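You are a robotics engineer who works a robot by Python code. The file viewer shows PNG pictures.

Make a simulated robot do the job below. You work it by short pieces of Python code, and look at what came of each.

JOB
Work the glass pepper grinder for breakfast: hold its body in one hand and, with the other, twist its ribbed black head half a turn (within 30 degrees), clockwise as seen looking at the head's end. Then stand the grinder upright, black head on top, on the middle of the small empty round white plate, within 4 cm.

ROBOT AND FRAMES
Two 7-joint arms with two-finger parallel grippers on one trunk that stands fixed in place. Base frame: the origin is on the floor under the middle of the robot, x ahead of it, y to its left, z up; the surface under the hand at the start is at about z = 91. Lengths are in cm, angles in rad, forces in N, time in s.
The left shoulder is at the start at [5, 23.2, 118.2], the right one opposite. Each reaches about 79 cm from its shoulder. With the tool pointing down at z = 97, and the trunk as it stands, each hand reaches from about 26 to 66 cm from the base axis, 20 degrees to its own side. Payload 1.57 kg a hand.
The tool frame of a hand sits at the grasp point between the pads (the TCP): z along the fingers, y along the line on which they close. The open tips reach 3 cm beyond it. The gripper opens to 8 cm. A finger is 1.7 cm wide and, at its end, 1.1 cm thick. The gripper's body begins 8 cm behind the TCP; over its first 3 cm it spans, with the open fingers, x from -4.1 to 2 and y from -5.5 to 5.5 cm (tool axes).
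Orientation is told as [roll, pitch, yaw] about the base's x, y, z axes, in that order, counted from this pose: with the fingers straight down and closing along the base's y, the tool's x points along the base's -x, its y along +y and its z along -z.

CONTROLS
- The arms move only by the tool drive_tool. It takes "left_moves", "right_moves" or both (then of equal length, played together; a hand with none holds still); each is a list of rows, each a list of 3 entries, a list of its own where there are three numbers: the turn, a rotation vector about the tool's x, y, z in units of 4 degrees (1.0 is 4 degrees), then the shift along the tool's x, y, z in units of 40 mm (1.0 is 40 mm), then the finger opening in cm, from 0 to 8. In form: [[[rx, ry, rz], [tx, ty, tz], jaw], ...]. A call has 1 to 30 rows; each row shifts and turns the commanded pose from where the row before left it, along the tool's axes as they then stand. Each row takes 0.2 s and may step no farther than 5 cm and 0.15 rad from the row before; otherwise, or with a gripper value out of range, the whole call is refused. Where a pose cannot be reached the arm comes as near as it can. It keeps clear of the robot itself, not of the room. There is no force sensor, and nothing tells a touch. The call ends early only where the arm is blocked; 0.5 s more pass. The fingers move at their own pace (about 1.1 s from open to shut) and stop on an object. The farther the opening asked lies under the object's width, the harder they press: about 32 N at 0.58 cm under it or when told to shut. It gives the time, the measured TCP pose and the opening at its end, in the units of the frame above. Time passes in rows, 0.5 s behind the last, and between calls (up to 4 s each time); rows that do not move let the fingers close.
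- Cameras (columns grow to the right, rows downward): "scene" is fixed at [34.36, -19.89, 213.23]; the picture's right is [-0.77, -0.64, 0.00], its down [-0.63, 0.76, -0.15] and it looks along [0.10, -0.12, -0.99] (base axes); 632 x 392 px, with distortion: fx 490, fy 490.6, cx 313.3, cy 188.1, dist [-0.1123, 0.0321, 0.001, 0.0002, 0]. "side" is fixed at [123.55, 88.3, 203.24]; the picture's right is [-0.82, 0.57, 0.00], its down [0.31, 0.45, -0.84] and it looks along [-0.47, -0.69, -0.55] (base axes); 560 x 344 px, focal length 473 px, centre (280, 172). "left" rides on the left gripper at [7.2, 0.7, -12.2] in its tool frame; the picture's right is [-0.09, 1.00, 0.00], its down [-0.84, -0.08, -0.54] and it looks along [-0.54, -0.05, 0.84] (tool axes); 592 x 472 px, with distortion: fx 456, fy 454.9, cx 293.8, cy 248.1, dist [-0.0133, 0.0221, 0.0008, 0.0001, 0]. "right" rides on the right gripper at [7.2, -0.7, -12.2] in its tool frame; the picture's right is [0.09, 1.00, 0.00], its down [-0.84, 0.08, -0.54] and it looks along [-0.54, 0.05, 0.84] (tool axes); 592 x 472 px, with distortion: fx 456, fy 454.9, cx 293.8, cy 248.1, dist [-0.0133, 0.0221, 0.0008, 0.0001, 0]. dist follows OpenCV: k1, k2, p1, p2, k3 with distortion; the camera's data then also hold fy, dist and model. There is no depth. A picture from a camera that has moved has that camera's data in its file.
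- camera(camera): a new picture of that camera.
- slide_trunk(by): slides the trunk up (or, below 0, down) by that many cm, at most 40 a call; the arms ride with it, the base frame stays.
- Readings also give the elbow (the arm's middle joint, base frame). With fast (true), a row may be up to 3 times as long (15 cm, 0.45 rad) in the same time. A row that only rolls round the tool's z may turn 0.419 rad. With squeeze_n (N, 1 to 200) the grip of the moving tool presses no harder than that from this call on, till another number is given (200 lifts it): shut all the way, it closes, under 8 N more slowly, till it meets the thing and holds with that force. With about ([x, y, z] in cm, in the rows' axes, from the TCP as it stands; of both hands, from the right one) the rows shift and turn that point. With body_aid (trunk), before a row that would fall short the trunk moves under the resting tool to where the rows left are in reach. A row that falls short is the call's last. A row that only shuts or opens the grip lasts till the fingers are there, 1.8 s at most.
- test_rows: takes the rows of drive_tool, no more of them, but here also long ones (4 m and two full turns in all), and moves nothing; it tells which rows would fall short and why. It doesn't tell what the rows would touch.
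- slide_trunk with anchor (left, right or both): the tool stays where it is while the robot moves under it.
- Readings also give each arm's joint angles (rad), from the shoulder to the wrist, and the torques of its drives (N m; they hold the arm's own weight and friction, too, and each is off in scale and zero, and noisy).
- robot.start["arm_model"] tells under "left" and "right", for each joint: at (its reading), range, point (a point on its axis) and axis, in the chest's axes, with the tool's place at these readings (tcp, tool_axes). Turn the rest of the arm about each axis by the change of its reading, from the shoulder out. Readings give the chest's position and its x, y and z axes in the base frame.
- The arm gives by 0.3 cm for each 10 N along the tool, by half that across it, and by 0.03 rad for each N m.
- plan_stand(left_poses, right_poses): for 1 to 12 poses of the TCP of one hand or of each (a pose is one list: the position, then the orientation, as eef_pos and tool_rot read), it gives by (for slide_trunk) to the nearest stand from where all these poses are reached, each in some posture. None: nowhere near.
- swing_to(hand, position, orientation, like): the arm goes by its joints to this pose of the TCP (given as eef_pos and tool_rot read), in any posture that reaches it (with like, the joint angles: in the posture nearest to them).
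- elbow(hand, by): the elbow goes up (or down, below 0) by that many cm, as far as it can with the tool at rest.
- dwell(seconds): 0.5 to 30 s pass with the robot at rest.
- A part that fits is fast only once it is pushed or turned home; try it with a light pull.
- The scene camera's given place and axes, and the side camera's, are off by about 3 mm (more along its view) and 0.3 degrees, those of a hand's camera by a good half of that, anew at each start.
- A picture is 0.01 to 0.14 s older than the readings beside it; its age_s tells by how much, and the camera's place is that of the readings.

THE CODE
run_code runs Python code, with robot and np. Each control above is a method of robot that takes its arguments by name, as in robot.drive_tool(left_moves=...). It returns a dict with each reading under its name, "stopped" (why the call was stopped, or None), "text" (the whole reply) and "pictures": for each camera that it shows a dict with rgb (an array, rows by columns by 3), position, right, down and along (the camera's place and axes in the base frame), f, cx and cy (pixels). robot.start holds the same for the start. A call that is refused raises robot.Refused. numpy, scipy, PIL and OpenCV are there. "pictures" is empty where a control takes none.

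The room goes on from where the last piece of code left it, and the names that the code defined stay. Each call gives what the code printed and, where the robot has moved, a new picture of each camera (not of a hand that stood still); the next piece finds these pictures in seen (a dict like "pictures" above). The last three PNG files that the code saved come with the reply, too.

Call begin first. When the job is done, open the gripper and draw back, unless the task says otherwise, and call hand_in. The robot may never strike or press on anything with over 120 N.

Request:
begin()

```text
The code runs in /workdir/runs/start0.
time: 0.0
left_eef_pos: [28.38, 0.03, 134.42]
left_tool_rot: [-0.002, -0.002, 0.001]
left_width: 8.03
left_joint angles: [2.491, 0.11, -1.431, 1.227, -0.71, 2.011, -1.751]
left_joint torques: [7.63, 3.39, 3.05, -3.38, -0.03, 0.05, 0.06]
left_elbow: [22.32, 24.22, 141.66]
right_eef_pos: [30.54, -31.76, 129.22]
right_tool_rot: [0.0, 0.0, 0.002]
right_width: 8.0
right_joint angles: [-0.04, 2.309, 0.661, 1.67, -0.707, 1.932, -2.597]
right_joint torques: [6.07, 5.93, 3.04, -3.35, 0.01, 0.02, -0.02]
right_elbow: [7.47, -44.12, 138.48]
trunk travel left (down, up): [-35.0, 9.3]
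chest position: [-0.05, -0.04, 118.17]
chest axes: [[1.0, 0.0, 0.0], [0.0, 1.0, 0.0], [0.0, 0.0, 1.0]]
at 0 s; pictures: scene, right, left, side
```

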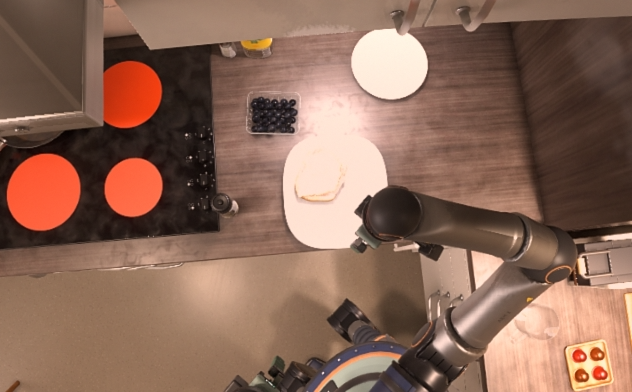

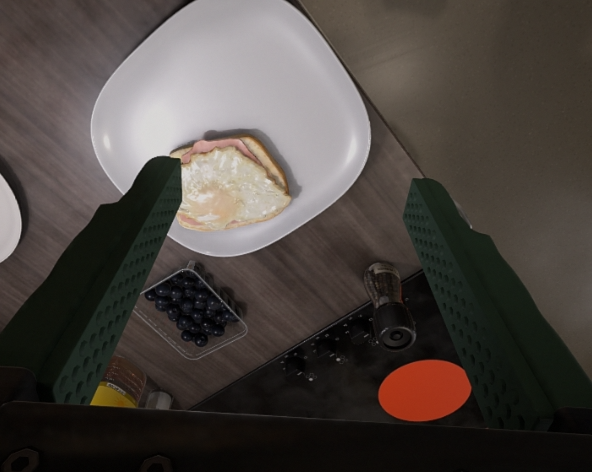

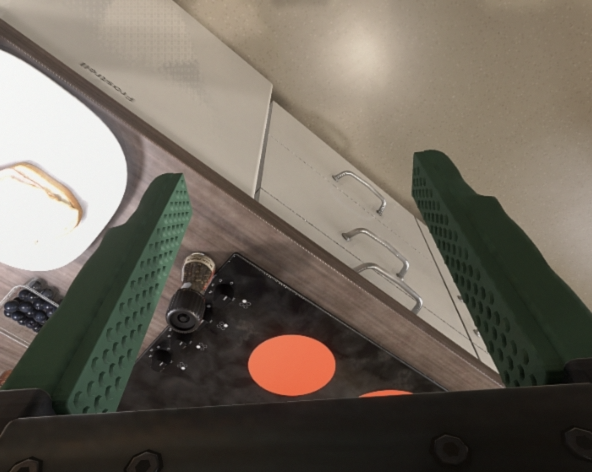

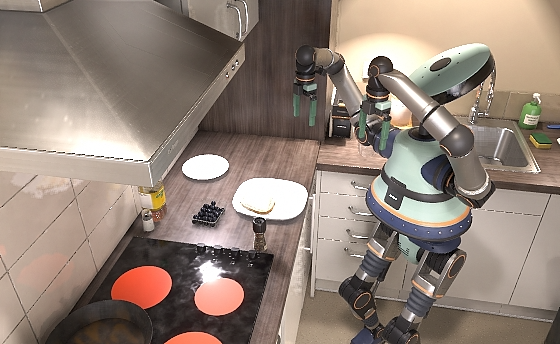

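```python
import json, os
from PIL import Image
s=robot.start
print(s.keys())
for k,v in s.items():
    if k not in('pictures','text'): print(k, v)
for c,p in s['pictures'].items():
    print(c,{k:v for k,v in p.items() if k!='rgb'})
print(os.getcwd(), os.listdir('.'))
def big(p,name,box=None,k=2):
    im=Image.fromarray(np.asarray(p['rgb']).astype(np.uint8))
    if box: im=im.crop(box)
    im=im.resize((int(im.width*k),int(im.height*k)),Image.LANCZOS); im.save(name)
big(s['pictures']['scene'],'a.png',k=2.5)
big(s['pictures']['side'],'b.png',k=2.5)
big(s['pictures']['right'],'c.png',(330,230,460,380),k=6)
```

```text
dict_keys(['stopped', 'text', 'time', 'left_eef_pos', 'left_tool_rot', 'left_width', 'left_joint angles', 'left_joint torques', 'left_elbow', 'right_eef_pos', 'right_tool_rot', 'right_width', 'right_joint angles', 'right_joint torques', 'right_elbow', 'trunk travel left (down, up)', 'chest position', 'chest axes', 'pictures', 'arm_model'])
stopped None
time 0.0
left_eef_pos [28.38, 0.03, 134.42]
left_tool_rot [-0.002, -0.002, 0.001]
left_width 8.03
left_joint angles [2.491, 0.11, -1.431, 1.227, -0.71, 2.011, -1.751]
left_joint torques [7.63, 3.39, 3.05, -3.38, -0.03, 0.05, 0.06]
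left_elbow [22.32, 24.22, 141.66]
right_eef_pos [30.54, -31.76, 129.22]
right_tool_rot [0.0, 0.0, 0.002]
right_width 8.0
right_joint angles [-0.04, 2.309, 0.661, 1.67, -0.707, 1.932, -2.597]
right_joint torques [6.07, 5.93, 3.04, -3.35, 0.01, 0.02, -0.02]
right_elbow [7.47, -44.12, 138.48]
trunk travel left (down, up) [-35.0, 9.3]
chest position [-0.05, -0.04, 118.17]
chest axes [[1.0, 0.0, 0.0], [0.0, 1.0, 0.0], [0.0, 0.0, 1.0]]
arm_model {'left': {'at': [2.49006, 0.10943, -1.431, 1.22644, -0.70948, 2.00992, -1.75004], 'range': [[-1.15192, 2.96706], [-0.40143, 2.56563], [-2.56563, 2.56563], [0.03491, 2.51327], [-2.86234, 2.86234], [-2.00713, 2.00713], [-3.00197, 3.00197]], 'point': [[5.0, 16.77, 0.0], [5.0, 23.21, 0.0], [10.33, 24.17, 6.98], [22.66, 24.46, 23.62], [25.3, 17.22, 28.89], [28.42, -0.03, 37.17], [28.42, -0.04, 31.67]], 'axis': [[0.0, -1.0, 0.0], [-0.7951, 0.0, 0.6064], [-0.6028, -0.1093, -0.7904], [0.7966, -0.1385, -0.5884], [-0.161, 0.8897, -0.4273], [0.9839, 0.1784, 0.0008], [-0.0012, 0.0022, 1.0]], 'slides': [False, False, False, False, False, False, False], 'tcp': [28.44, -0.07, 16.17], 'tool_axes': [[-1.0, -0.0001, -0.0012], [-0.0001, 1.0, -0.0022], [0.0012, -0.0022, -1.0]]}, 'right': {'at': [-0.03962, 2.30872, 0.66096, 1.67028, -0.70668, 1.93208, -2.59775], 'range': [[-1.15192, 2.96706], [-0.40143, 2.56563], [-2.56563, 2.56563], [0.03491, 2.51327], [-2.86234, 2.86234], [-2.00713, 2.00713], [-3.00197, 3.00197]], 'point': [[5.0, -16.77, 0.0], [5.0, -23.21, 0.0], [5.23, -29.75, 5.94], [7.4, -44.17, 20.64], [14.91, -41.14, 25.29], [30.41, -31.75, 32.15], [30.41, -31.75, 26.65]], 'axis': [[0.0, -1.0, 0.0], [-0.9992, 0.0, 0.0395], [0.0266, -0.7398, 0.6723], [-0.5904, 0.5311, 0.6078], [0.8001, 0.4845, 0.3538], [-0.5182, 0.8553, 0.0006], [-0.0001, 0.0007, -1.0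]], 'slides': [False, False, False, False, False, False, False], 'tcp': [30.41, -31.74, 11.15], 'tool_axes': [[-1.0, -0.0009, 0.0001], [-0.0009, 1.0, 0.0007], [-0.0001, 0.0007, -1.0]]}}
scene {'position': array([ 34.36, -19.89, 213.23]), 'right': array([-0.768 , -0.6405,  0.    ]), 'down': array([-0.6327,  0.7587, -0.1549]), 'along': array([ 0.0992, -0.119 , -0.9879]), 'f': 490.0, 'cx': 313.3, 'cy': 188.1, 'fy': 490.6, 'dist': array([-0.1123,  0.0321,  0.001 ,  0.0002,  0.    ]), 'model': 'radial', 'age_s': 0.069}
right {'position': array([ 23.27, -32.38, 141.43]), 'right': array([-0.0933,  0.9957,  0.0012]), 'down': array([0.837 , 0.0778, 0.5416]), 'along': array([ 0.5392,  0.0515, -0.8406]), 'f': 456.0, 'cx': 293.8, 'cy': 248.1, 'fy': 454.9, 'dist': array([-0.0133,  0.0221,  0.0008,  0.0001,  0.    ]), 'model': 'radial', 'age_s': 0.038}
left {'position': array([ 21.08,   0.68, 146.51]), 'right': array([ 0.0921,  0.9958, -0.0011]), 'down': array([ 0.8356, -0.0767,  0.544 ]), 'along': array([ 0.5415, -0.051 , -0.8391]), 'f': 456.0, 'cx': 293.8, 'cy': 248.1, 'fy': 454.9, 'dist': array([-0.0133,  0.0221,  0.0008,  0.0001,  0.    ]), 'model': 'radial', 'age_s': 0.029}
side {'position': array([123.55,  88.3 , 203.24]), 'right': array([-0.8243,  0.5661,  0.    ]), 'down': array([ 0.3098,  0.4512, -0.8369]), 'along': array([-0.4738, -0.6899, -0.5473]), 'f': 472.6, 'cx': 280.0, 'cy': 172.0, 'age_s': 0.094}
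/workdir/runs/start0 ['now.json', '.link', '.new', '.mark', '.shown', 'printed.txt', 'pics']
at 0 s; pictures: a.png, b.png, c.png
```

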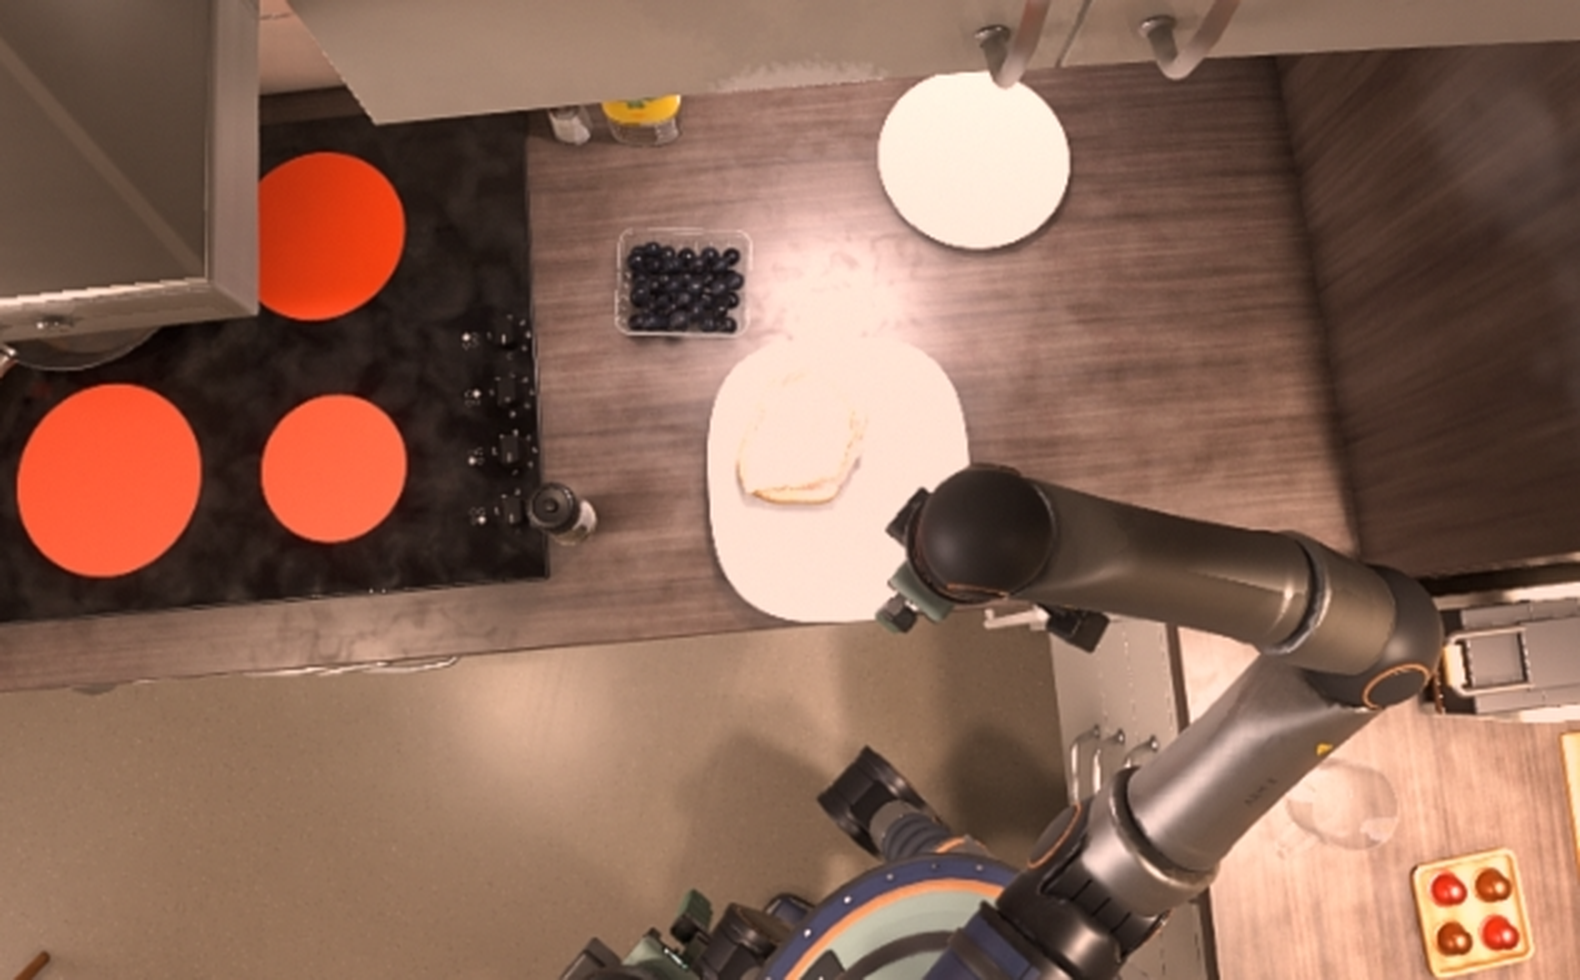

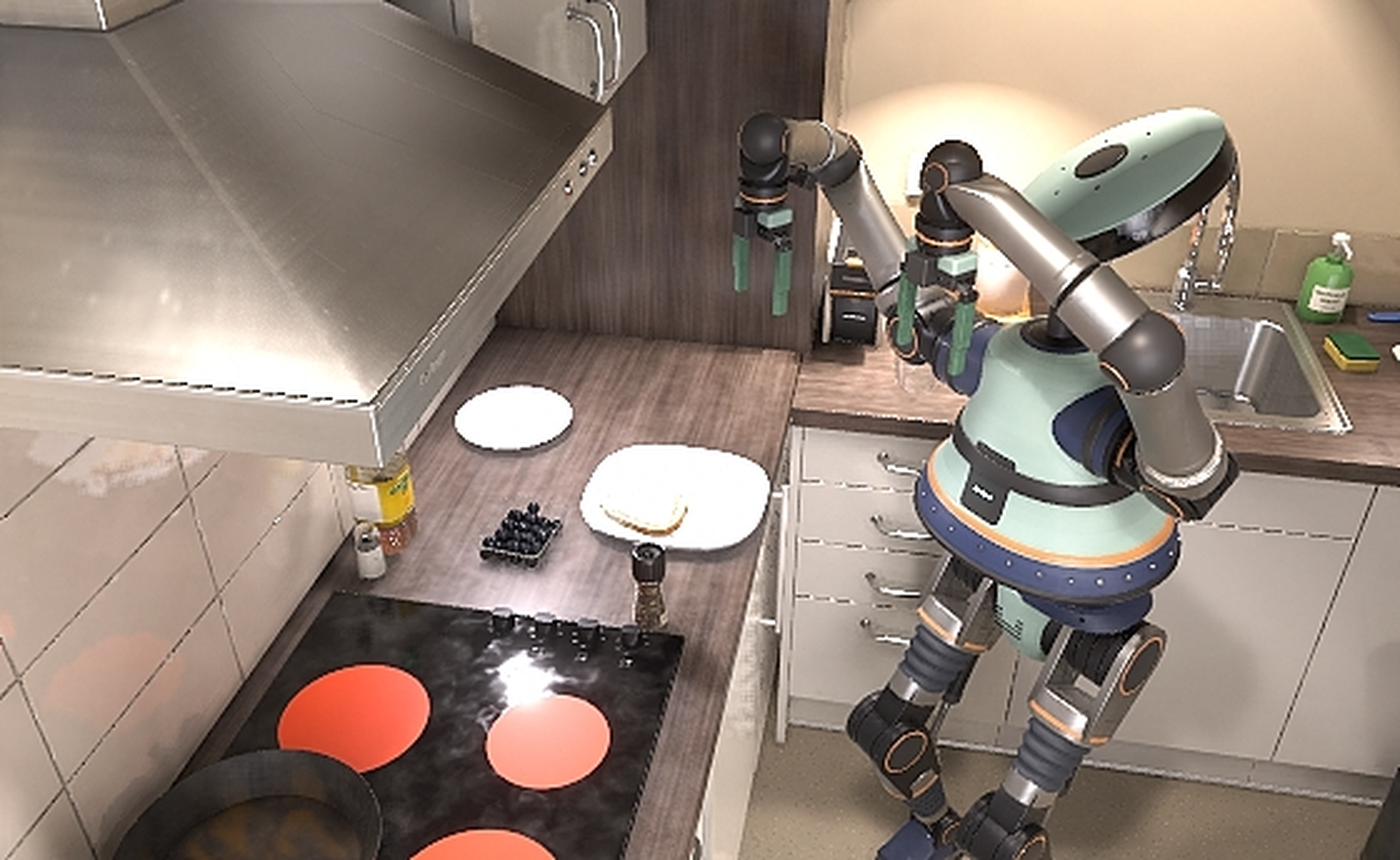

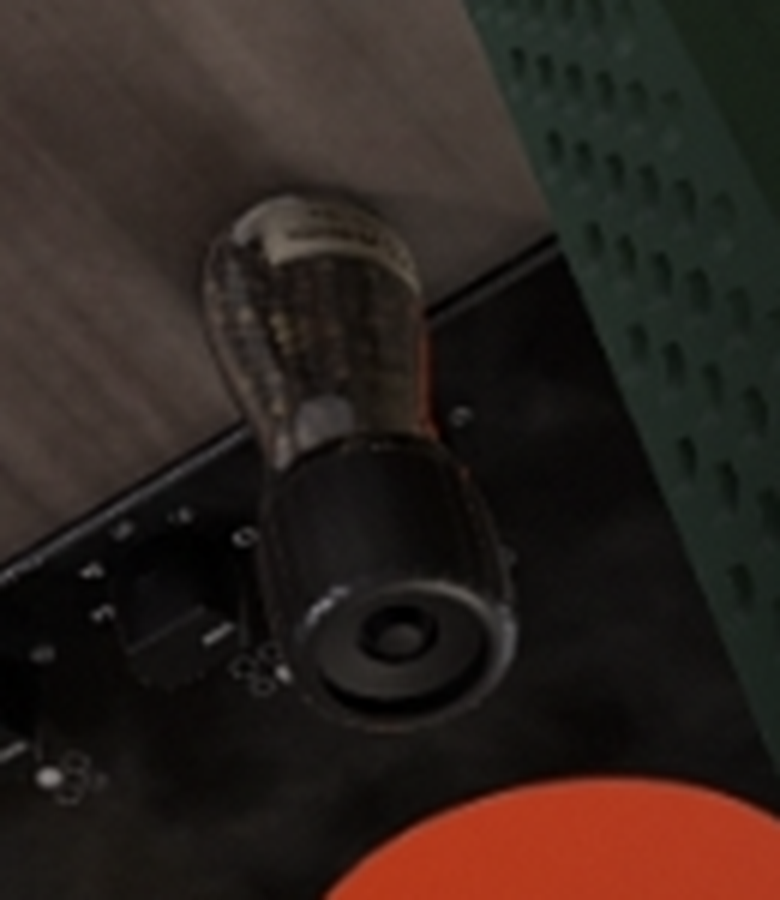

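```python
import cv2
from scipy.spatial.transform import Rotation as Rot
def K(p): return np.array([[p['f'],0,p['cx']],[0,p.get('fy',p['f']),p['cy']],[0,0,1.]])
def D(p): return np.array(p.get('dist',np.zeros(5)),float)
def Rc(p): return np.array([p['right'],p['down'],p['along']],float).T
def ray(p,u,v):
    x=cv2.undistortPoints(np.array([[[u,v]]],float),K(p),D(p))[0,0]
    d=Rc(p)@np.array([x[0],x[1],1]); return np.array(p['position'],float),d/np.linalg.norm(d)
def onz(p,u,v,z):
    o,d=ray(p,u,v); return o+d*(z-o[2])/d[2]
def proj(p,X):
    X=np.atleast_2d(np.array(X,float)); c=(X-np.array(p['position']))@Rc(p)
    return cv2.projectPoints(c,np.zeros(3),np.zeros(3),K(p),D(p))[0][:,0]
def tri(obs):
    A=np.zeros((3,3));b=np.zeros(3);rs=[]
    for p,u,v in obs:
        o,d=ray(p,u,v);M=np.eye(3)-np.outer(d,d);A+=M;b+=M@o;rs.append((o,M))
    X=np.linalg.solve(A,b); return X,[round(float(np.linalg.norm(M@(X-o))),2) for o,M in rs]
P=s['pictures']
big(P['left'],'a.png',(140,230,260,360),k=7)
big(P['side'],'b.png',(230,200,290,265),k=14)
big(P['scene'],'c.png',(195,175,255,235),k=14)
print(tri([(P['scene'],219.5,202.5),(P['right'],396.5,335.5),(P['left'],183,318),(P['side'],259,220)]))
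print('plate',tri([(P['scene'],389.5,63.5),(P['side'],205.5,167)]))
```

```text
(array([ 59.24290717, -17.18187967, 102.79783376]), [0.55, 0.28, 0.52, 0.58])
plate (array([ 52.29125355, -72.57484868,  92.72523738]), [0.02, 0.02])
at 0 s; pictures: a.png, b.png, c.png
```

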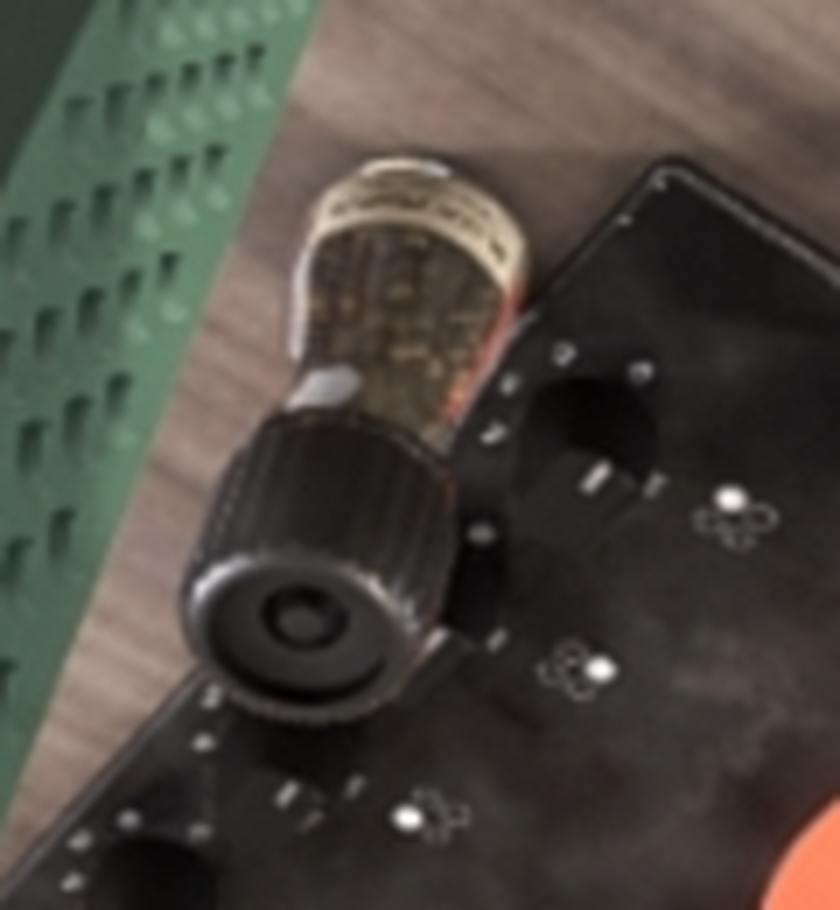

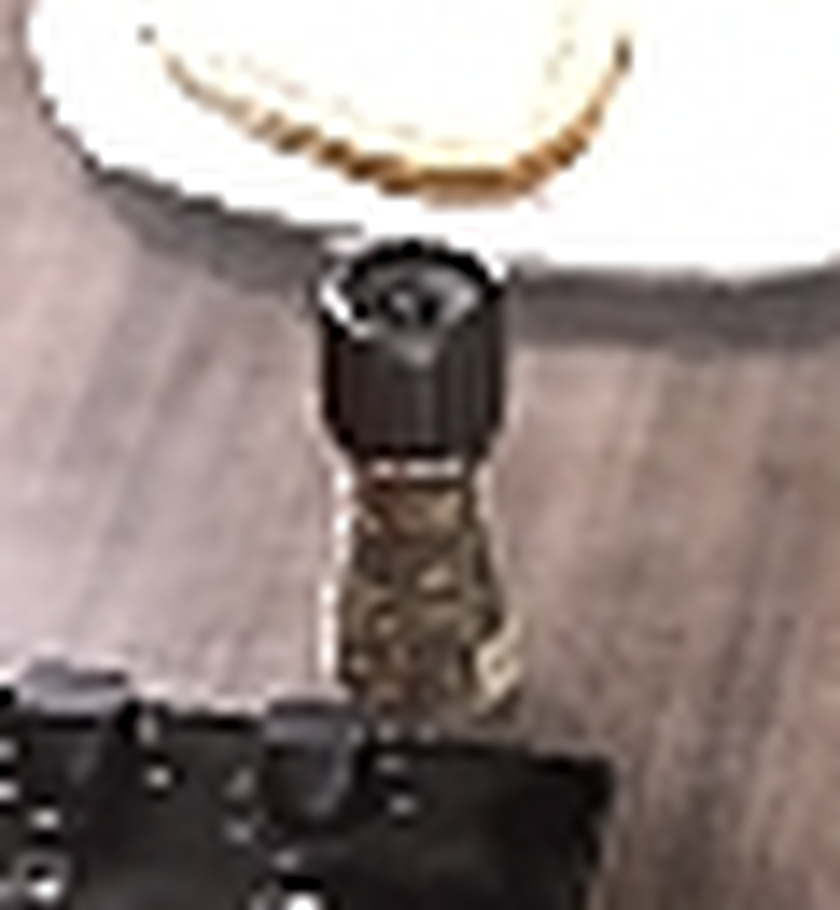

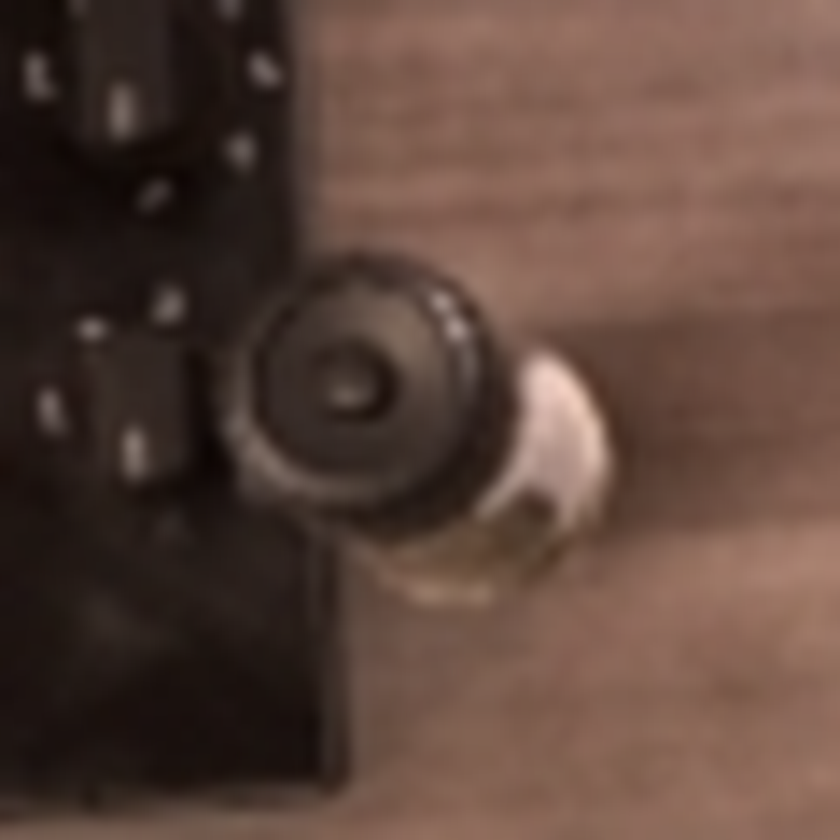

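```python
np.set_printoptions(precision=2,suppress=True)
S=P['scene'];Sd=P['side'];L=P['left'];Rr=P['right']
for n,(u,v) in dict(edge1=(0,277),edge2=(200,258),edge3=(320,249.5),tall_front=(544,224),tall_back=(511,24),hobcorner=(219.5,231),hobback=(211,47),bigplateL=(283,190),bigplateR=(388,185),bigplateT=(335,134),bigplateB=(330,249),berries=(273,113),oil=(257,50),plL=(351,63),plR=(428,65),plB=(390,100),plT=(390,28)).items():
    print(n,onz(S,u,v,91),onz(S,u,v,93))
print('hood corner bottom',tri([(S,103,126),(Sd,245,62)]))
print('hood corner top',tri([(S,84,113),(Sd,244,44)]))
print('hob corner',tri([(S,219.5,231),(Sd,273.5,254.5),(L,235.5,253)]))
print('cab handle',tri([(S,403,34),(Sd,240,40)]))
print('cab corner',[onz(S,150,49,z) for z in (135,140,145,150)])
print('top knob',tri([(S,220,202.5),(Rr,396.3,335.3),(L,183.3,318.5),(Sd,259.3,221.3)]))
print('top knob LR',tri([(Rr,396.3,335.3),(L,183.3,318.5)]))
print('hob knob1',tri([(S,204.5,207.3),(L,225.5,298.5)]))
print('hob knob2',tri([(S,203.7,183),(Rr,366,335.5)]))
```

```text
edge1 [93.78 34.73 91.  ] [92.81 33.84 93.  ]
edge2 [57.04 -3.04 91.  ] [56.67 -3.32 93.  ]
edge3 [ 35.5  -23.86  91.  ] [ 35.48 -23.79  93.  ]
tall_front [ -4.63 -65.31  91.  ] [ -3.99 -64.57  93.  ]
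tall_back [  34.11 -104.6    91.  ] [  34.12 -103.21   93.  ]
hobcorner [ 57.72 -11.24  91.  ] [ 57.33 -11.38  93.  ]
hobback [ 92.29 -46.45  91.  ] [ 91.34 -46.02  93.  ]
bigplateL [ 52.2  -29.34  91.  ] [ 51.91 -29.19  93.  ]
bigplateR [ 32.61 -47.35  91.  ] [ 32.64 -46.9   93.  ]
bigplateT [ 51.36 -49.    91.  ] [ 51.08 -48.53  93.  ]
bigplateB [ 33.67 -25.54  91.  ] [ 33.68 -25.45  93.  ]
berries [ 67.3  -43.06  91.  ] [ 66.76 -42.68  93.  ]
oil [ 82.09 -53.64  91.  ] [ 81.31 -53.09  93.  ]
plL [ 60.45 -66.8   91.  ] [ 60.02 -66.03  93.  ]
plR [ 44.41 -79.69  91.  ] [ 44.25 -78.71  93.  ]
plB [ 46.15 -65.37  91.  ] [ 45.96 -64.62  93.  ]
plT [ 58.75 -81.53  91.  ] [ 58.35 -80.52  93.  ]
hood corner bottom (array([ 63.13, -16.25, 159.29]), [0.14, 0.14])
hood corner top (array([ 63.19, -16.27, 164.12]), [0.15, 0.15])
hob corner (array([ 57.46, -11.42,  91.02]), [0.3, 0.35, 0.44])
cab handle (array([ 44.56, -50.83, 152.75]), [0.01, 0.01])
cab corner [array([ 79.53, -29.91, 135.  ]), array([ 76.64, -29.27, 140.  ]), array([ 73.76, -28.63, 145.  ]), array([ 70.87, -27.99, 150.  ])]
top knob (array([ 59.33, -17.14, 102.55]), [0.4, 0.21, 0.36, 0.34])
top knob LR (array([ 58.97, -17.07, 102.56]), [0.09, 0.09])
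hob knob1 (array([ 64.04, -13.55,  92.76]), [0.22, 0.22])
hob knob2 (array([ 68.26, -17.74,  93.13]), [0.07, 0.07])
at 0 s; pictures: none, as the robot has not moved
```

```python
R0=np.diag([-1.,1,-1])
def Rof(rpy): return Rot.from_euler('xyz',rpy).as_matrix()@R0
def rpyof(R): return Rot.from_matrix(R@R0).as_euler('xyz')
def Rside(yaw,tilt):
    a,t=np.radians(yaw),np.radians(tilt)
    z=np.array([np.cos(a)*np.cos(t),np.sin(a)*np.cos(t),-np.sin(t)]);x=np.array([np.cos(a)*np.sin(t),np.sin(a)*np.sin(t),np.cos(t)])
    return np.array([x,np.cross(z,x),z]).T
st=dict(s)
def upd(r):
    for k,v in r.items():
        if k not in('pictures',): st[k]=v
    return r
def pose(h): return np.array(st[h+'_eef_pos'],float),Rof(st[h+'_tool_rot'])
def mkrows(p,R,wps,jaw,ds=2.5,da=0.1):
    rows=[]
    for p1,R1 in wps:
        p1=np.array(p1,float)
        rv=Rot.from_matrix(R.T@R1).as_rotvec()
        n=max(1,int(np.ceil(max(np.linalg.norm(p1-p)/ds,np.linalg.norm(rv)/da))))
        dp=(p1-p)/n;dr=rv/n
        for i in range(n):
            rows.append([list(map(float,np.degrees(dr)/4)),list(map(float,R.T@dp/4)),float(jaw)])
            R=R@Rot.from_rotvec(dr).as_matrix()
        p=p1
    return rows
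def show(h):
    p,R=pose(h)
    print(h,'t',st['time'],'pos',p,'z',R[:,2].round(3).tolist(),'x',R[:,0].round(3).tolist(),'w',st[h+'_width'],'q',st[h+'_joint angles'],'elb',st[h+'_elbow'],'tq',st[h+'_joint torques'],'chest',st['chest position'],'stop',st['stopped'])
def drive(h,rows,**kw):
    for i in range(0,len(rows),30):
        r=upd(robot.drive_tool(**{h+'_moves':rows[i:i+30]},**kw))
        if r['stopped']: print('STOPPED',r['text']); break
    show(h); return r
def go(h,wps,jaw,ds=2.5,da=0.1,**kw):
    p,R=pose(h); return drive(h,mkrows(p,R,wps,jaw,ds,da),**kw)
AM=s['arm_model']
def fk(h,q,chest=None):
    m=AM[h];T=np.eye(4);pts=[]
    c=np.array(st['chest position'] if chest is None else chest)
    for i in range(7):
        a=np.array(m['axis'][i]);a/=np.linalg.norm(a);pt=np.array(m['point'][i])
        pts.append(T[:3,:3]@pt+T[:3,3]+c)
        Ri=Rot.from_rotvec(a*(q[i]-m['at'][i])).as_matrix();Ti=np.eye(4);Ti[:3,:3]=Ri;Ti[:3,3]=pt-Ri@pt;T=T@Ti
    return T[:3,:3]@np.array(m['tcp'])+T[:3,3]+c,T[:3,:3]@np.array(m['tool_axes']).T,np.array(pts)
print(fk('right',st['right_joint angles']))
G=np.array([59.1,-17.1,91.])
Rg=Rside(0,18)
p,R=pose('right')
Rm=R@Rot.from_rotvec([0,0,np.pi/2]).as_matrix()
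Rm2=R@Rot.from_rotvec([0,0,np.pi*0.999]).as_matrix()
pre=G+[0,0,5]-13*Rg[:,2]+[0,0,4]
rows=mkrows(p,R,[(p,Rm),(p,Rm2),([42,-22,118],Rside(0,50)),(pre,Rg),(G+[0,0,5],Rg)],8,ds=100,da=10)
print(robot.test_rows(right_moves=rows)['text'])
print(robot.plan_stand(right_poses=[list(G+[0,0,5])+list(rpyof(Rg)),[52.3,-72.6,97]+list(rpyof(Rside(-46,18)))])['text'])
```

```text
(array([ 30.37, -31.78, 129.32]), array([[-1.,  0., -0.],
       [ 0.,  1.,  0.],
       [ 0.,  0., -1.]]), array([[  4.95, -16.81, 118.17],
       [  4.95, -23.25, 118.17],
       [  5.18, -29.79, 124.11],
       [  7.36, -44.2 , 138.81],
       [ 14.87, -41.17, 143.46],
       [ 30.37, -31.79, 150.32],
       [ 30.37, -31.79, 144.82]]))
right hand would fall short: row 4, 5 (row 4: joint 2, 4, 5 at its end (1 is at the shoulder); short by 1.5 cm and 0.052 rad; another posture of the arm reaches the last pose; with body_aid the robot looks for a place from which the rows are in reach)
by: -10.0
at 0 s; pictures: scene, side
```

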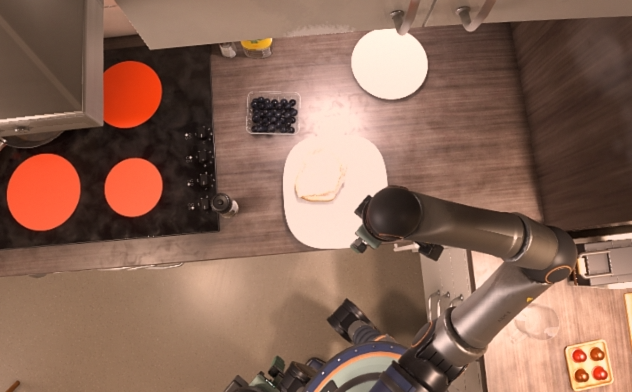

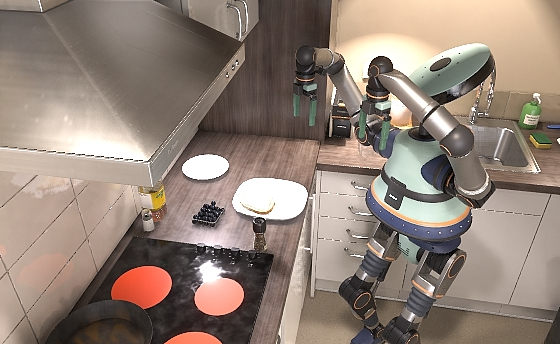

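```python
from scipy.optimize import least_squares
def ik(h,p,R,q0,chest=None,w=0.02):
    rg=np.array(AM[h]['range']);q0=np.clip(q0,rg[:,0]+.01,rg[:,1]-.01)
    def f(q):
        a,B,_=fk(h,q,chest); return np.r_[a-p,20*Rot.from_matrix(R.T@B).as_rotvec(),w*(q-q0)]
    r=least_squares(f,q0,bounds=(rg[:,0],rg[:,1]),max_nfev=80)
    return r.x,np.linalg.norm(r.fun[:6])
def fam(h,p,R,chest,n=25,seed=0):
    rg=np.array(AM[h]['range']);g=np.random.default_rng(seed);out=[]
    for i in range(n):
        q,e=ik(h,np.array(p,float),R,g.uniform(rg[:,0],rg[:,1]),chest)
        if e<0.1:
            out.append((round(float(np.min(np.minimum(q-rg[:,0],rg[:,1]-q))),2),q,fk(h,q,chest)[2][3]))
    out.sort(key=lambda t:-t[0]); return out
for cz in (118.2,108):
  for nm,p_,R_ in (('grasp',G+[0,0,5],Rside(0,18)),('plate',[52.3,-72.6,97],Rside(-46,18)),('twist',[42,-6,104],Rside(45,18))):
    print(cz,nm)
    for m,q,e in fam('right',p_,R_,[0,0,cz])[:7]: print('  ',m,q,e)
```

```text
118.2 grasp
   0.66 [ 0.46  0.46 -0.66  1.85 -0.24 -0.99 -2.25] [ 18.33 -35.07  94.69]
   0.66 [ 1.07  0.74 -1.48  1.85 -0.14 -1.1  -1.57] [ 25.3  -41.64 107.27]
   0.66 [ 0.43  0.42 -0.62  1.85 -0.24 -0.98 -2.3 ] [ 17.9  -34.27  94.07]
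   0.03 [ 1.86  0.41 -2.54  1.85  0.05 -1.14 -0.74] [ 31.78 -34.   124.32]
   0.0 [ 0.23 -0.4   0.11  1.85 -0.15 -0.78  2.84] [ 13.01 -11.91  92.14]
   0.0 [ 0.23 -0.09 -0.13  1.85 -0.22 -0.84 -3.  ] [ 13.58 -20.3   90.11]
   0.0 [ 0.22 -0.29  0.02  1.85 -0.18 -0.8   3.  ] [ 13.04 -14.8   91.08]
118.2 plate
   1.13 [ 0.64  1.29 -0.85  1.16  0.03 -0.59 -1.56] [ 11.87 -51.04 111.19]
   1.13 [ 0.68  1.29 -0.91  1.16  0.03 -0.59 -1.54] [ 11.95 -51.11 111.53]
   0.99 [ 0.33  1.07 -0.18  1.16  0.04 -0.6  -2.01] [ 11.47 -48.91 105.22]
   0.77 [ 0.31  0.96  0.02  1.16  0.03 -0.6  -2.23] [ 12.04 -47.3  102.67]
   0.63 [ 0.92  0.23  1.25  1.16 -0.02 -0.61  2.32] [ 27.79 -31.79 101.52]
   0.59 [ 1.18  0.19  1.61  1.16 -0.03 -0.6   1.84] [ 31.38 -30.82 107.37]
   0.32 [ 1.64  0.36  2.25  1.17 -0.03 -0.59  0.95] [ 32.01 -35.08 118.95]
118.2 twist
   0.1 [ 0.34  0.69 -0.56  2.42 -2.55  0.9   0.31] [ 14.35 -41.19  96.75]
   0.1 [ 0.24  0.55 -0.43  2.42 -2.51  1.    0.14] [ 12.91 -37.86  93.83]
   0.1 [ 1.05  1.03 -1.36  2.42  0.23 -0.65 -2.07] [ 19.75 -47.51 110.26]
   0.1 [ 0.61  0.91 -0.88  2.42 -2.69  0.75  0.65] [ 17.08 -45.53 103.13]
   0.1 [ 0.4   0.76 -0.63  2.42  0.56 -0.86 -2.75] [ 15.06 -42.56  98.31]
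   0.1 [ 0.17  0.37 -0.32  2.42 -2.49  1.11 -0.04] [ 11.43 -33.36  91.24]
   0.0 [-0.91  2.57  0.45  2.42  2.6   0.83  2.47] [ 25.95 -38.51 132.27]
108 grasp
   0.53 [ 0.68  0.49 -0.65  1.98 -0.01 -1.25 -2.34] [ 22.99 -36.03  88.43]
   0.53 [ 1.51  0.79 -1.69  1.98  0.18 -1.18 -1.56] [ 27.09 -42.72 106.4 ]
   0.53 [ 0.65  0.45 -0.6   1.98 -0.03 -1.24 -2.4 ] [ 22.62 -34.87  87.39]
   0.35 [ 0.53  0.25 -0.4   1.98 -0.1  -1.23 -2.65] [ 21.16 -29.62  84.15]
   0.0 [ 2.19  0.42 -2.57  1.98 -2.86  1.02  2.33] [ 28.19 -34.35 122.46]
   0.0 [ 2.19  0.42 -2.57  1.98 -2.86  1.02  2.33] [ 28.19 -34.35 122.46]
   0.0 [-1.09  2.57  0.77  1.98  0.26 -1.07 -1.03] [ 28.22 -38.08 118.53]
108 plate
   1.01 [ 0.63  1.36 -0.57  1.3   0.34 -0.72 -1.99] [ 10.59 -51.79 103.21]
   0.7 [ 0.41  1.15 -0.06  1.3   0.28 -0.79 -2.3 ] [ 11.65 -50.09  97.77]
   0.57 [ 1.4   0.17  1.53  1.3  -0.33 -0.73  1.98] [ 33.29 -30.13 103.19]
   0.44 [ 1.9   0.3   2.12  1.3  -0.34 -0.54  1.14] [ 31.47 -33.52 116.02]
   0.4 [-0.75  1.85  0.32  1.3   0.36 -0.58 -1.37] [ 12.44 -51.3  113.14]
   0.31 [-0.73  2.25 -0.26  1.3   0.18 -0.46 -0.56] [ 18.53 -46.41 120.24]
   0.3 [ 0.91  0.34  0.94  1.3  -0.15 -0.86  2.7 ] [ 27.21 -34.51  92.19]
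108 twist
   0.06 [ 0.76  0.7  -0.55  2.46 -2.33  1.16  0.5 ] [ 22.15 -41.38  92.28]
   0.06 [-0.68  2.3   0.72  2.46  0.07 -0.5  -1.15] [ 19.18 -44.26 123.06]
   0.06 [ 1.19  0.99 -1.04  2.46 -2.38  0.87  0.84] [ 21.78 -46.82 102.35]
   0.06 [ 1.17  0.98 -1.02  2.46 -2.37  0.88  0.83] [ 21.82 -46.69 101.93]
   0.06 [ 0.47 -0.32 -0.02  2.46  0.49 -1.87  2.79] [ 19.35 -13.92  83.94]
   0.06 [ 0.72  0.65 -0.51  2.46  0.81 -1.21 -2.69] [ 22.13 -40.31  91.11]
   0.06 [ 1.89  1.04 -1.8   2.46 -2.59  0.63  1.28] [ 20.77 -47.69 112.8 ]
at 0 s; pictures: none, as the robot has not moved
```

```python
q0=np.array(st['right_joint angles'])
for tp,tR in (([48,-20,112],Rside(0,30)),([48,-20,115],Rside(0,40))):
    q1,e=ik('right',np.array(tp,float),tR,np.array([1.07,0.9,-1.4,1.85,-0.14,-1.0,-1.57]))
    print(q1,e)
    for t in np.linspace(0,1,11):
        a,B,pts=fk('right',q0+(q1-q0)*t); print(round(t,1),'tcp',a,'wrist',pts[5],'elb',pts[3],'cam',a+B@[7.2,-.7,-12.2])
```

```text
[ 1.42  0.99 -1.22  2.37  0.66 -1.51 -1.85] 3.692375203669374e-05
0.0 tcp [ 30.37 -31.78 129.32] wrist [ 30.37 -31.79 150.32] elb [  7.36 -44.2  138.81] cam [ 23.17 -32.49 141.52]
0.1 tcp [ 33.32 -29.56 128.36] wrist [ 29.07 -37.2  147.45] elb [  4.87 -46.92 135.8 ] cam [ 23.77 -33.49 138.08]
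0.2 tcp [ 36.51 -27.63 129.91] wrist [ 28.29 -41.26 143.6 ] elb [  3.33 -49.18 132.17] cam [ 25.08 -33.31 136.1 ]
0.3 tcp [ 39.65 -27.13 132.93] wrist [ 28.23 -43.61 139.19] elb [  2.87 -50.91 128.25] cam [ 26.96 -32.86 135.64]
0.4 tcp [ 42.76 -28.3  135.69] wrist [ 28.92 -44.06 134.74] elb [  3.54 -52.08 124.35] cam [ 29.3  -32.76 136.07]
0.5 tcp [ 46.02 -30.2  136.51] wrist [ 30.12 -42.65 130.76] elb [  5.28 -52.65 120.79] cam [ 32.11 -32.96 136.41]
0.6 tcp [ 49.38 -31.22 134.61] wrist [ 31.43 -39.58 127.6 ] elb [  7.94 -52.61 117.88] cam [ 35.33 -32.77 135.85]
0.7 tcp [ 52.16 -30.08 130.18] wrist [ 32.38 -35.25 125.4 ] elb [ 11.28 -51.98 115.85] cam [ 38.58 -31.28 134.08]
0.8 tcp [ 53.27 -26.75 124.15] wrist [ 32.55 -30.16 124.02] elb [ 15.04 -50.79 114.86] cam [ 41.08 -28.09 131.28]
0.9 tcp [ 51.84 -22.66 117.68] wrist [ 31.7  -24.9  123.19] elb [ 18.88 -49.07 114.98] cam [ 42.02 -23.69 127.86]
1.0 tcp [ 48. -20. 112.] wrist [ 29.82 -20.   122.5 ] elb [ 22.51 -46.89 116.2 ] cam [ 41.03 -19.3  124.34]
[ 1.53  0.92 -1.12  2.23  0.98 -1.63 -1.97] 4.1632121498110174e-05
0.0 tcp [ 30.37 -31.78 129.32] wrist [ 30.37 -31.79 150.32] elb [  7.36 -44.2  138.81] cam [ 23.17 -32.49 141.52]
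0.1 tcp [ 33.24 -29.01 129.48] wrist [ 28.58 -37.56 148.08] elb [  4.68 -47.04 135.63] cam [ 23.49 -33.52 138.73]
0.2 tcp [ 36.25 -27.1  132.79] wrist [ 27.46 -41.97 144.74] elb [  3.09 -49.36 131.8 ] cam [ 24.57 -33.48 137.72]
0.3 tcp [ 39.08 -27.56 137.62] wrist [ 27.3  -44.65 140.79] elb [  2.76 -51.11 127.67] cam [ 26.25 -33.56 138.41]
0.4 tcp [ 42.   -30.37 141.48] wrist [ 28.12 -45.41 136.8 ] elb [  3.7  -52.23 123.64] cam [ 28.52 -34.44 139.82]
0.5 tcp [ 45.51 -33.82 142.39] wrist [ 29.68 -44.24 133.35] elb [  5.82 -52.69 120.1 ] cam [ 31.56 -35.76 140.71]
0.6 tcp [ 49.61 -35.48 139.76] wrist [ 31.52 -41.3  130.81] elb [  8.91 -52.49 117.39] cam [ 35.45 -36.3  140.26]
0.7 tcp [ 53.21 -33.71 134.34] wrist [ 33.07 -36.91 129.32] elb [ 12.67 -51.64 115.77] cam [ 39.64 -34.75 138.36]
0.8 tcp [ 54.63 -28.87 127.51] wrist [ 33.83 -31.54 128.7 ] elb [ 16.74 -50.16 115.39] cam [ 42.99 -30.67 135.42]
0.9 tcp [ 52.75 -23.32 120.62] wrist [ 33.47 -25.72 128.59] elb [ 20.72 -48.12 116.27] cam [ 44.33 -24.94 131.92]
1.0 tcp [ 48. -20. 115.] wrist [ 31.92 -20.   128.5 ] elb [ 24.25 -45.58 118.34] cam [ 43.28 -19.3  128.36]
at 0 s; pictures: none, as the robot has not moved
```

```python
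tp,tR=[49,-19,112],Rside(0,28)
q1,e=ik('right',np.array(tp,float),tR,np.array([1.3,0.9,-1.4,2.2,0.4,-1.3,-1.7]))
r=upd(robot.swing_to(hand='right',position=tp,orientation=list(map(float,rpyof(tR))),like=list(map(float,q1))))
print(r['text']);show('right')
```

```text
time: 5.6
left_eef_pos: [28.35, 0.03, 134.42]
left_tool_rot: [-0.002, -0.002, 0.001]
left_width: 8.03
left_joint angles: [2.485, 0.115, -1.431, 1.244, -0.71, 2.0, -1.744]
left_joint torques: [7.28, 3.85, 3.04, -3.33, -0.05, 0.01, 0.07]
left_elbow: [22.42, 24.41, 141.85]
right_eef_pos: [48.95, -19.0, 112.05]
right_tool_rot: [-0.007, 1.086, 3.131]
right_width: 8.0
right_joint angles: [1.436, 0.958, -1.286, 2.353, 0.579, -1.497, -1.808]
right_joint torques: [10.93, 1.03, 4.56, 0.06, -0.85, 0.17, -0.08]
right_elbow: [23.24, -46.29, 116.42]
trunk travel left (down, up): [-35.0, 9.3]
chest position: [0.08, 0.08, 118.47]
chest axes: [[1.0, 0.0, 0.0002], [0.0, 1.0, 0.0], [-0.0002, 0.0, 1.0]]
right t 5.6 pos [ 48.95 -19.   112.05] z [0.885, -0.002, -0.466] x [0.466, -0.005, 0.885] w 8.0 q [1.436, 0.958, -1.286, 2.353, 0.579, -1.497, -1.808] elb [23.24, -46.29, 116.42] tq [10.93, 1.03, 4.56, 0.06, -0.85, 0.17, -0.08] chest [0.08, 0.08, 118.47] stop None
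at 6 s; pictures: scene, right, side
```

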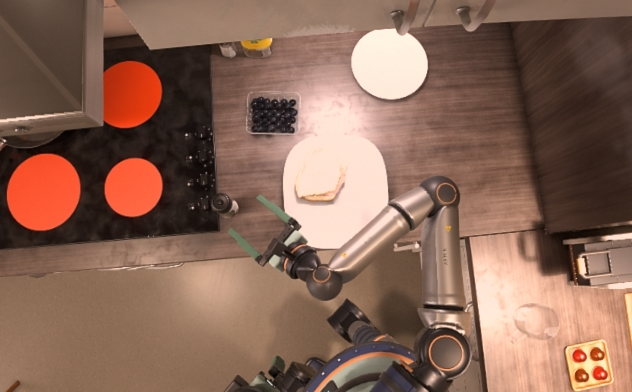

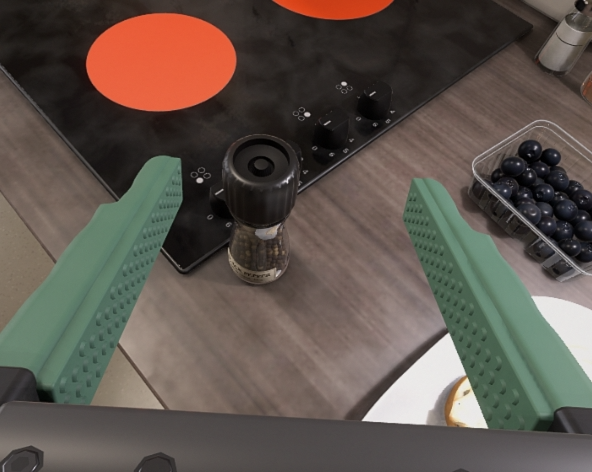

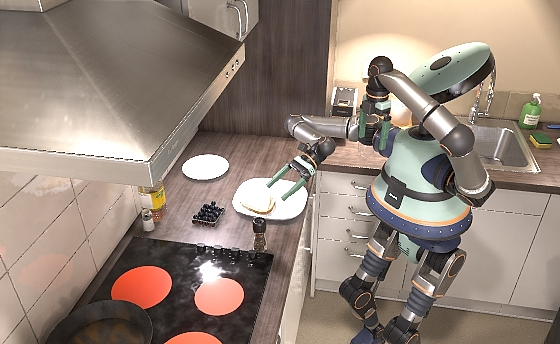

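```python
V1=seen['right']
print('top',tri([(Rr,396.3,335.3),(L,183.3,318.5),(V1,261,164.5)]))
print('hob corner',tri([(L,235.5,253),(V1,183,272)]))
p,R=pose('right')
rows=mkrows(p,R,[([49.5,-17.1,101],Rside(0,18))],8,ds=1.5)
print(robot.test_rows(right_moves=rows)['text'])
```

```text
top (array([ 59.04, -17.11, 102.57]), [0.05, 0.15, 0.14])
hob corner (array([ 57.31, -11.3 ,  90.68]), [0.12, 0.12])
every row is in reach
at 6 s; pictures: scene, side
```

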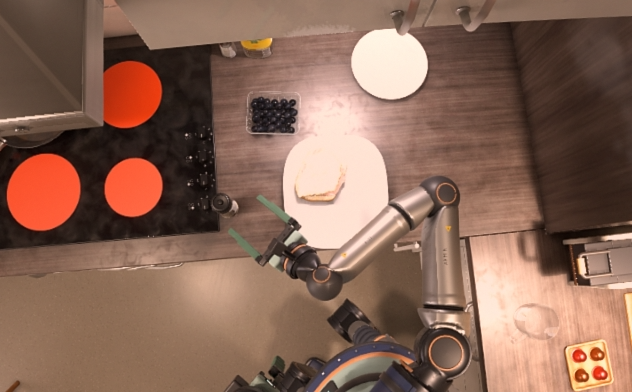

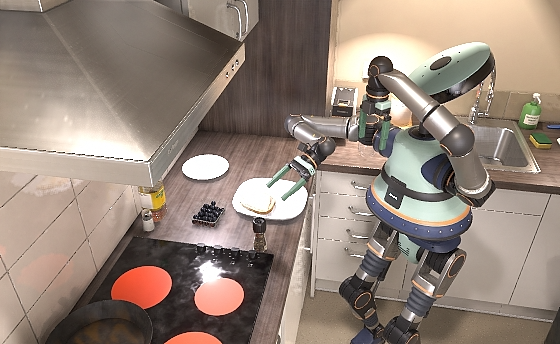

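```python
r=drive('right',rows)
V2=robot.camera(camera='right')['pictures']['right']
big(V2,'a.png',k=2.5)
big(V1,'b.png',(190,110,340,300),k=5)
```

```text
right t 7.7 pos [ 49.67 -17.18 100.91] z [0.95, 0.003, -0.312] x [0.312, -0.001, 0.95] w 8.0 q [1.11, 0.894, -1.524, 2.29, -0.108, -1.391, -1.58] elb [22.62, -45.06, 109.78] tq [10.56, 2.15, 4.27, 1.96, -1.03, 0.09, 0.02] chest [0.1, 0.08, 118.47] stop None
at 8 s; pictures: scene, right, side, a.png, b.png
```

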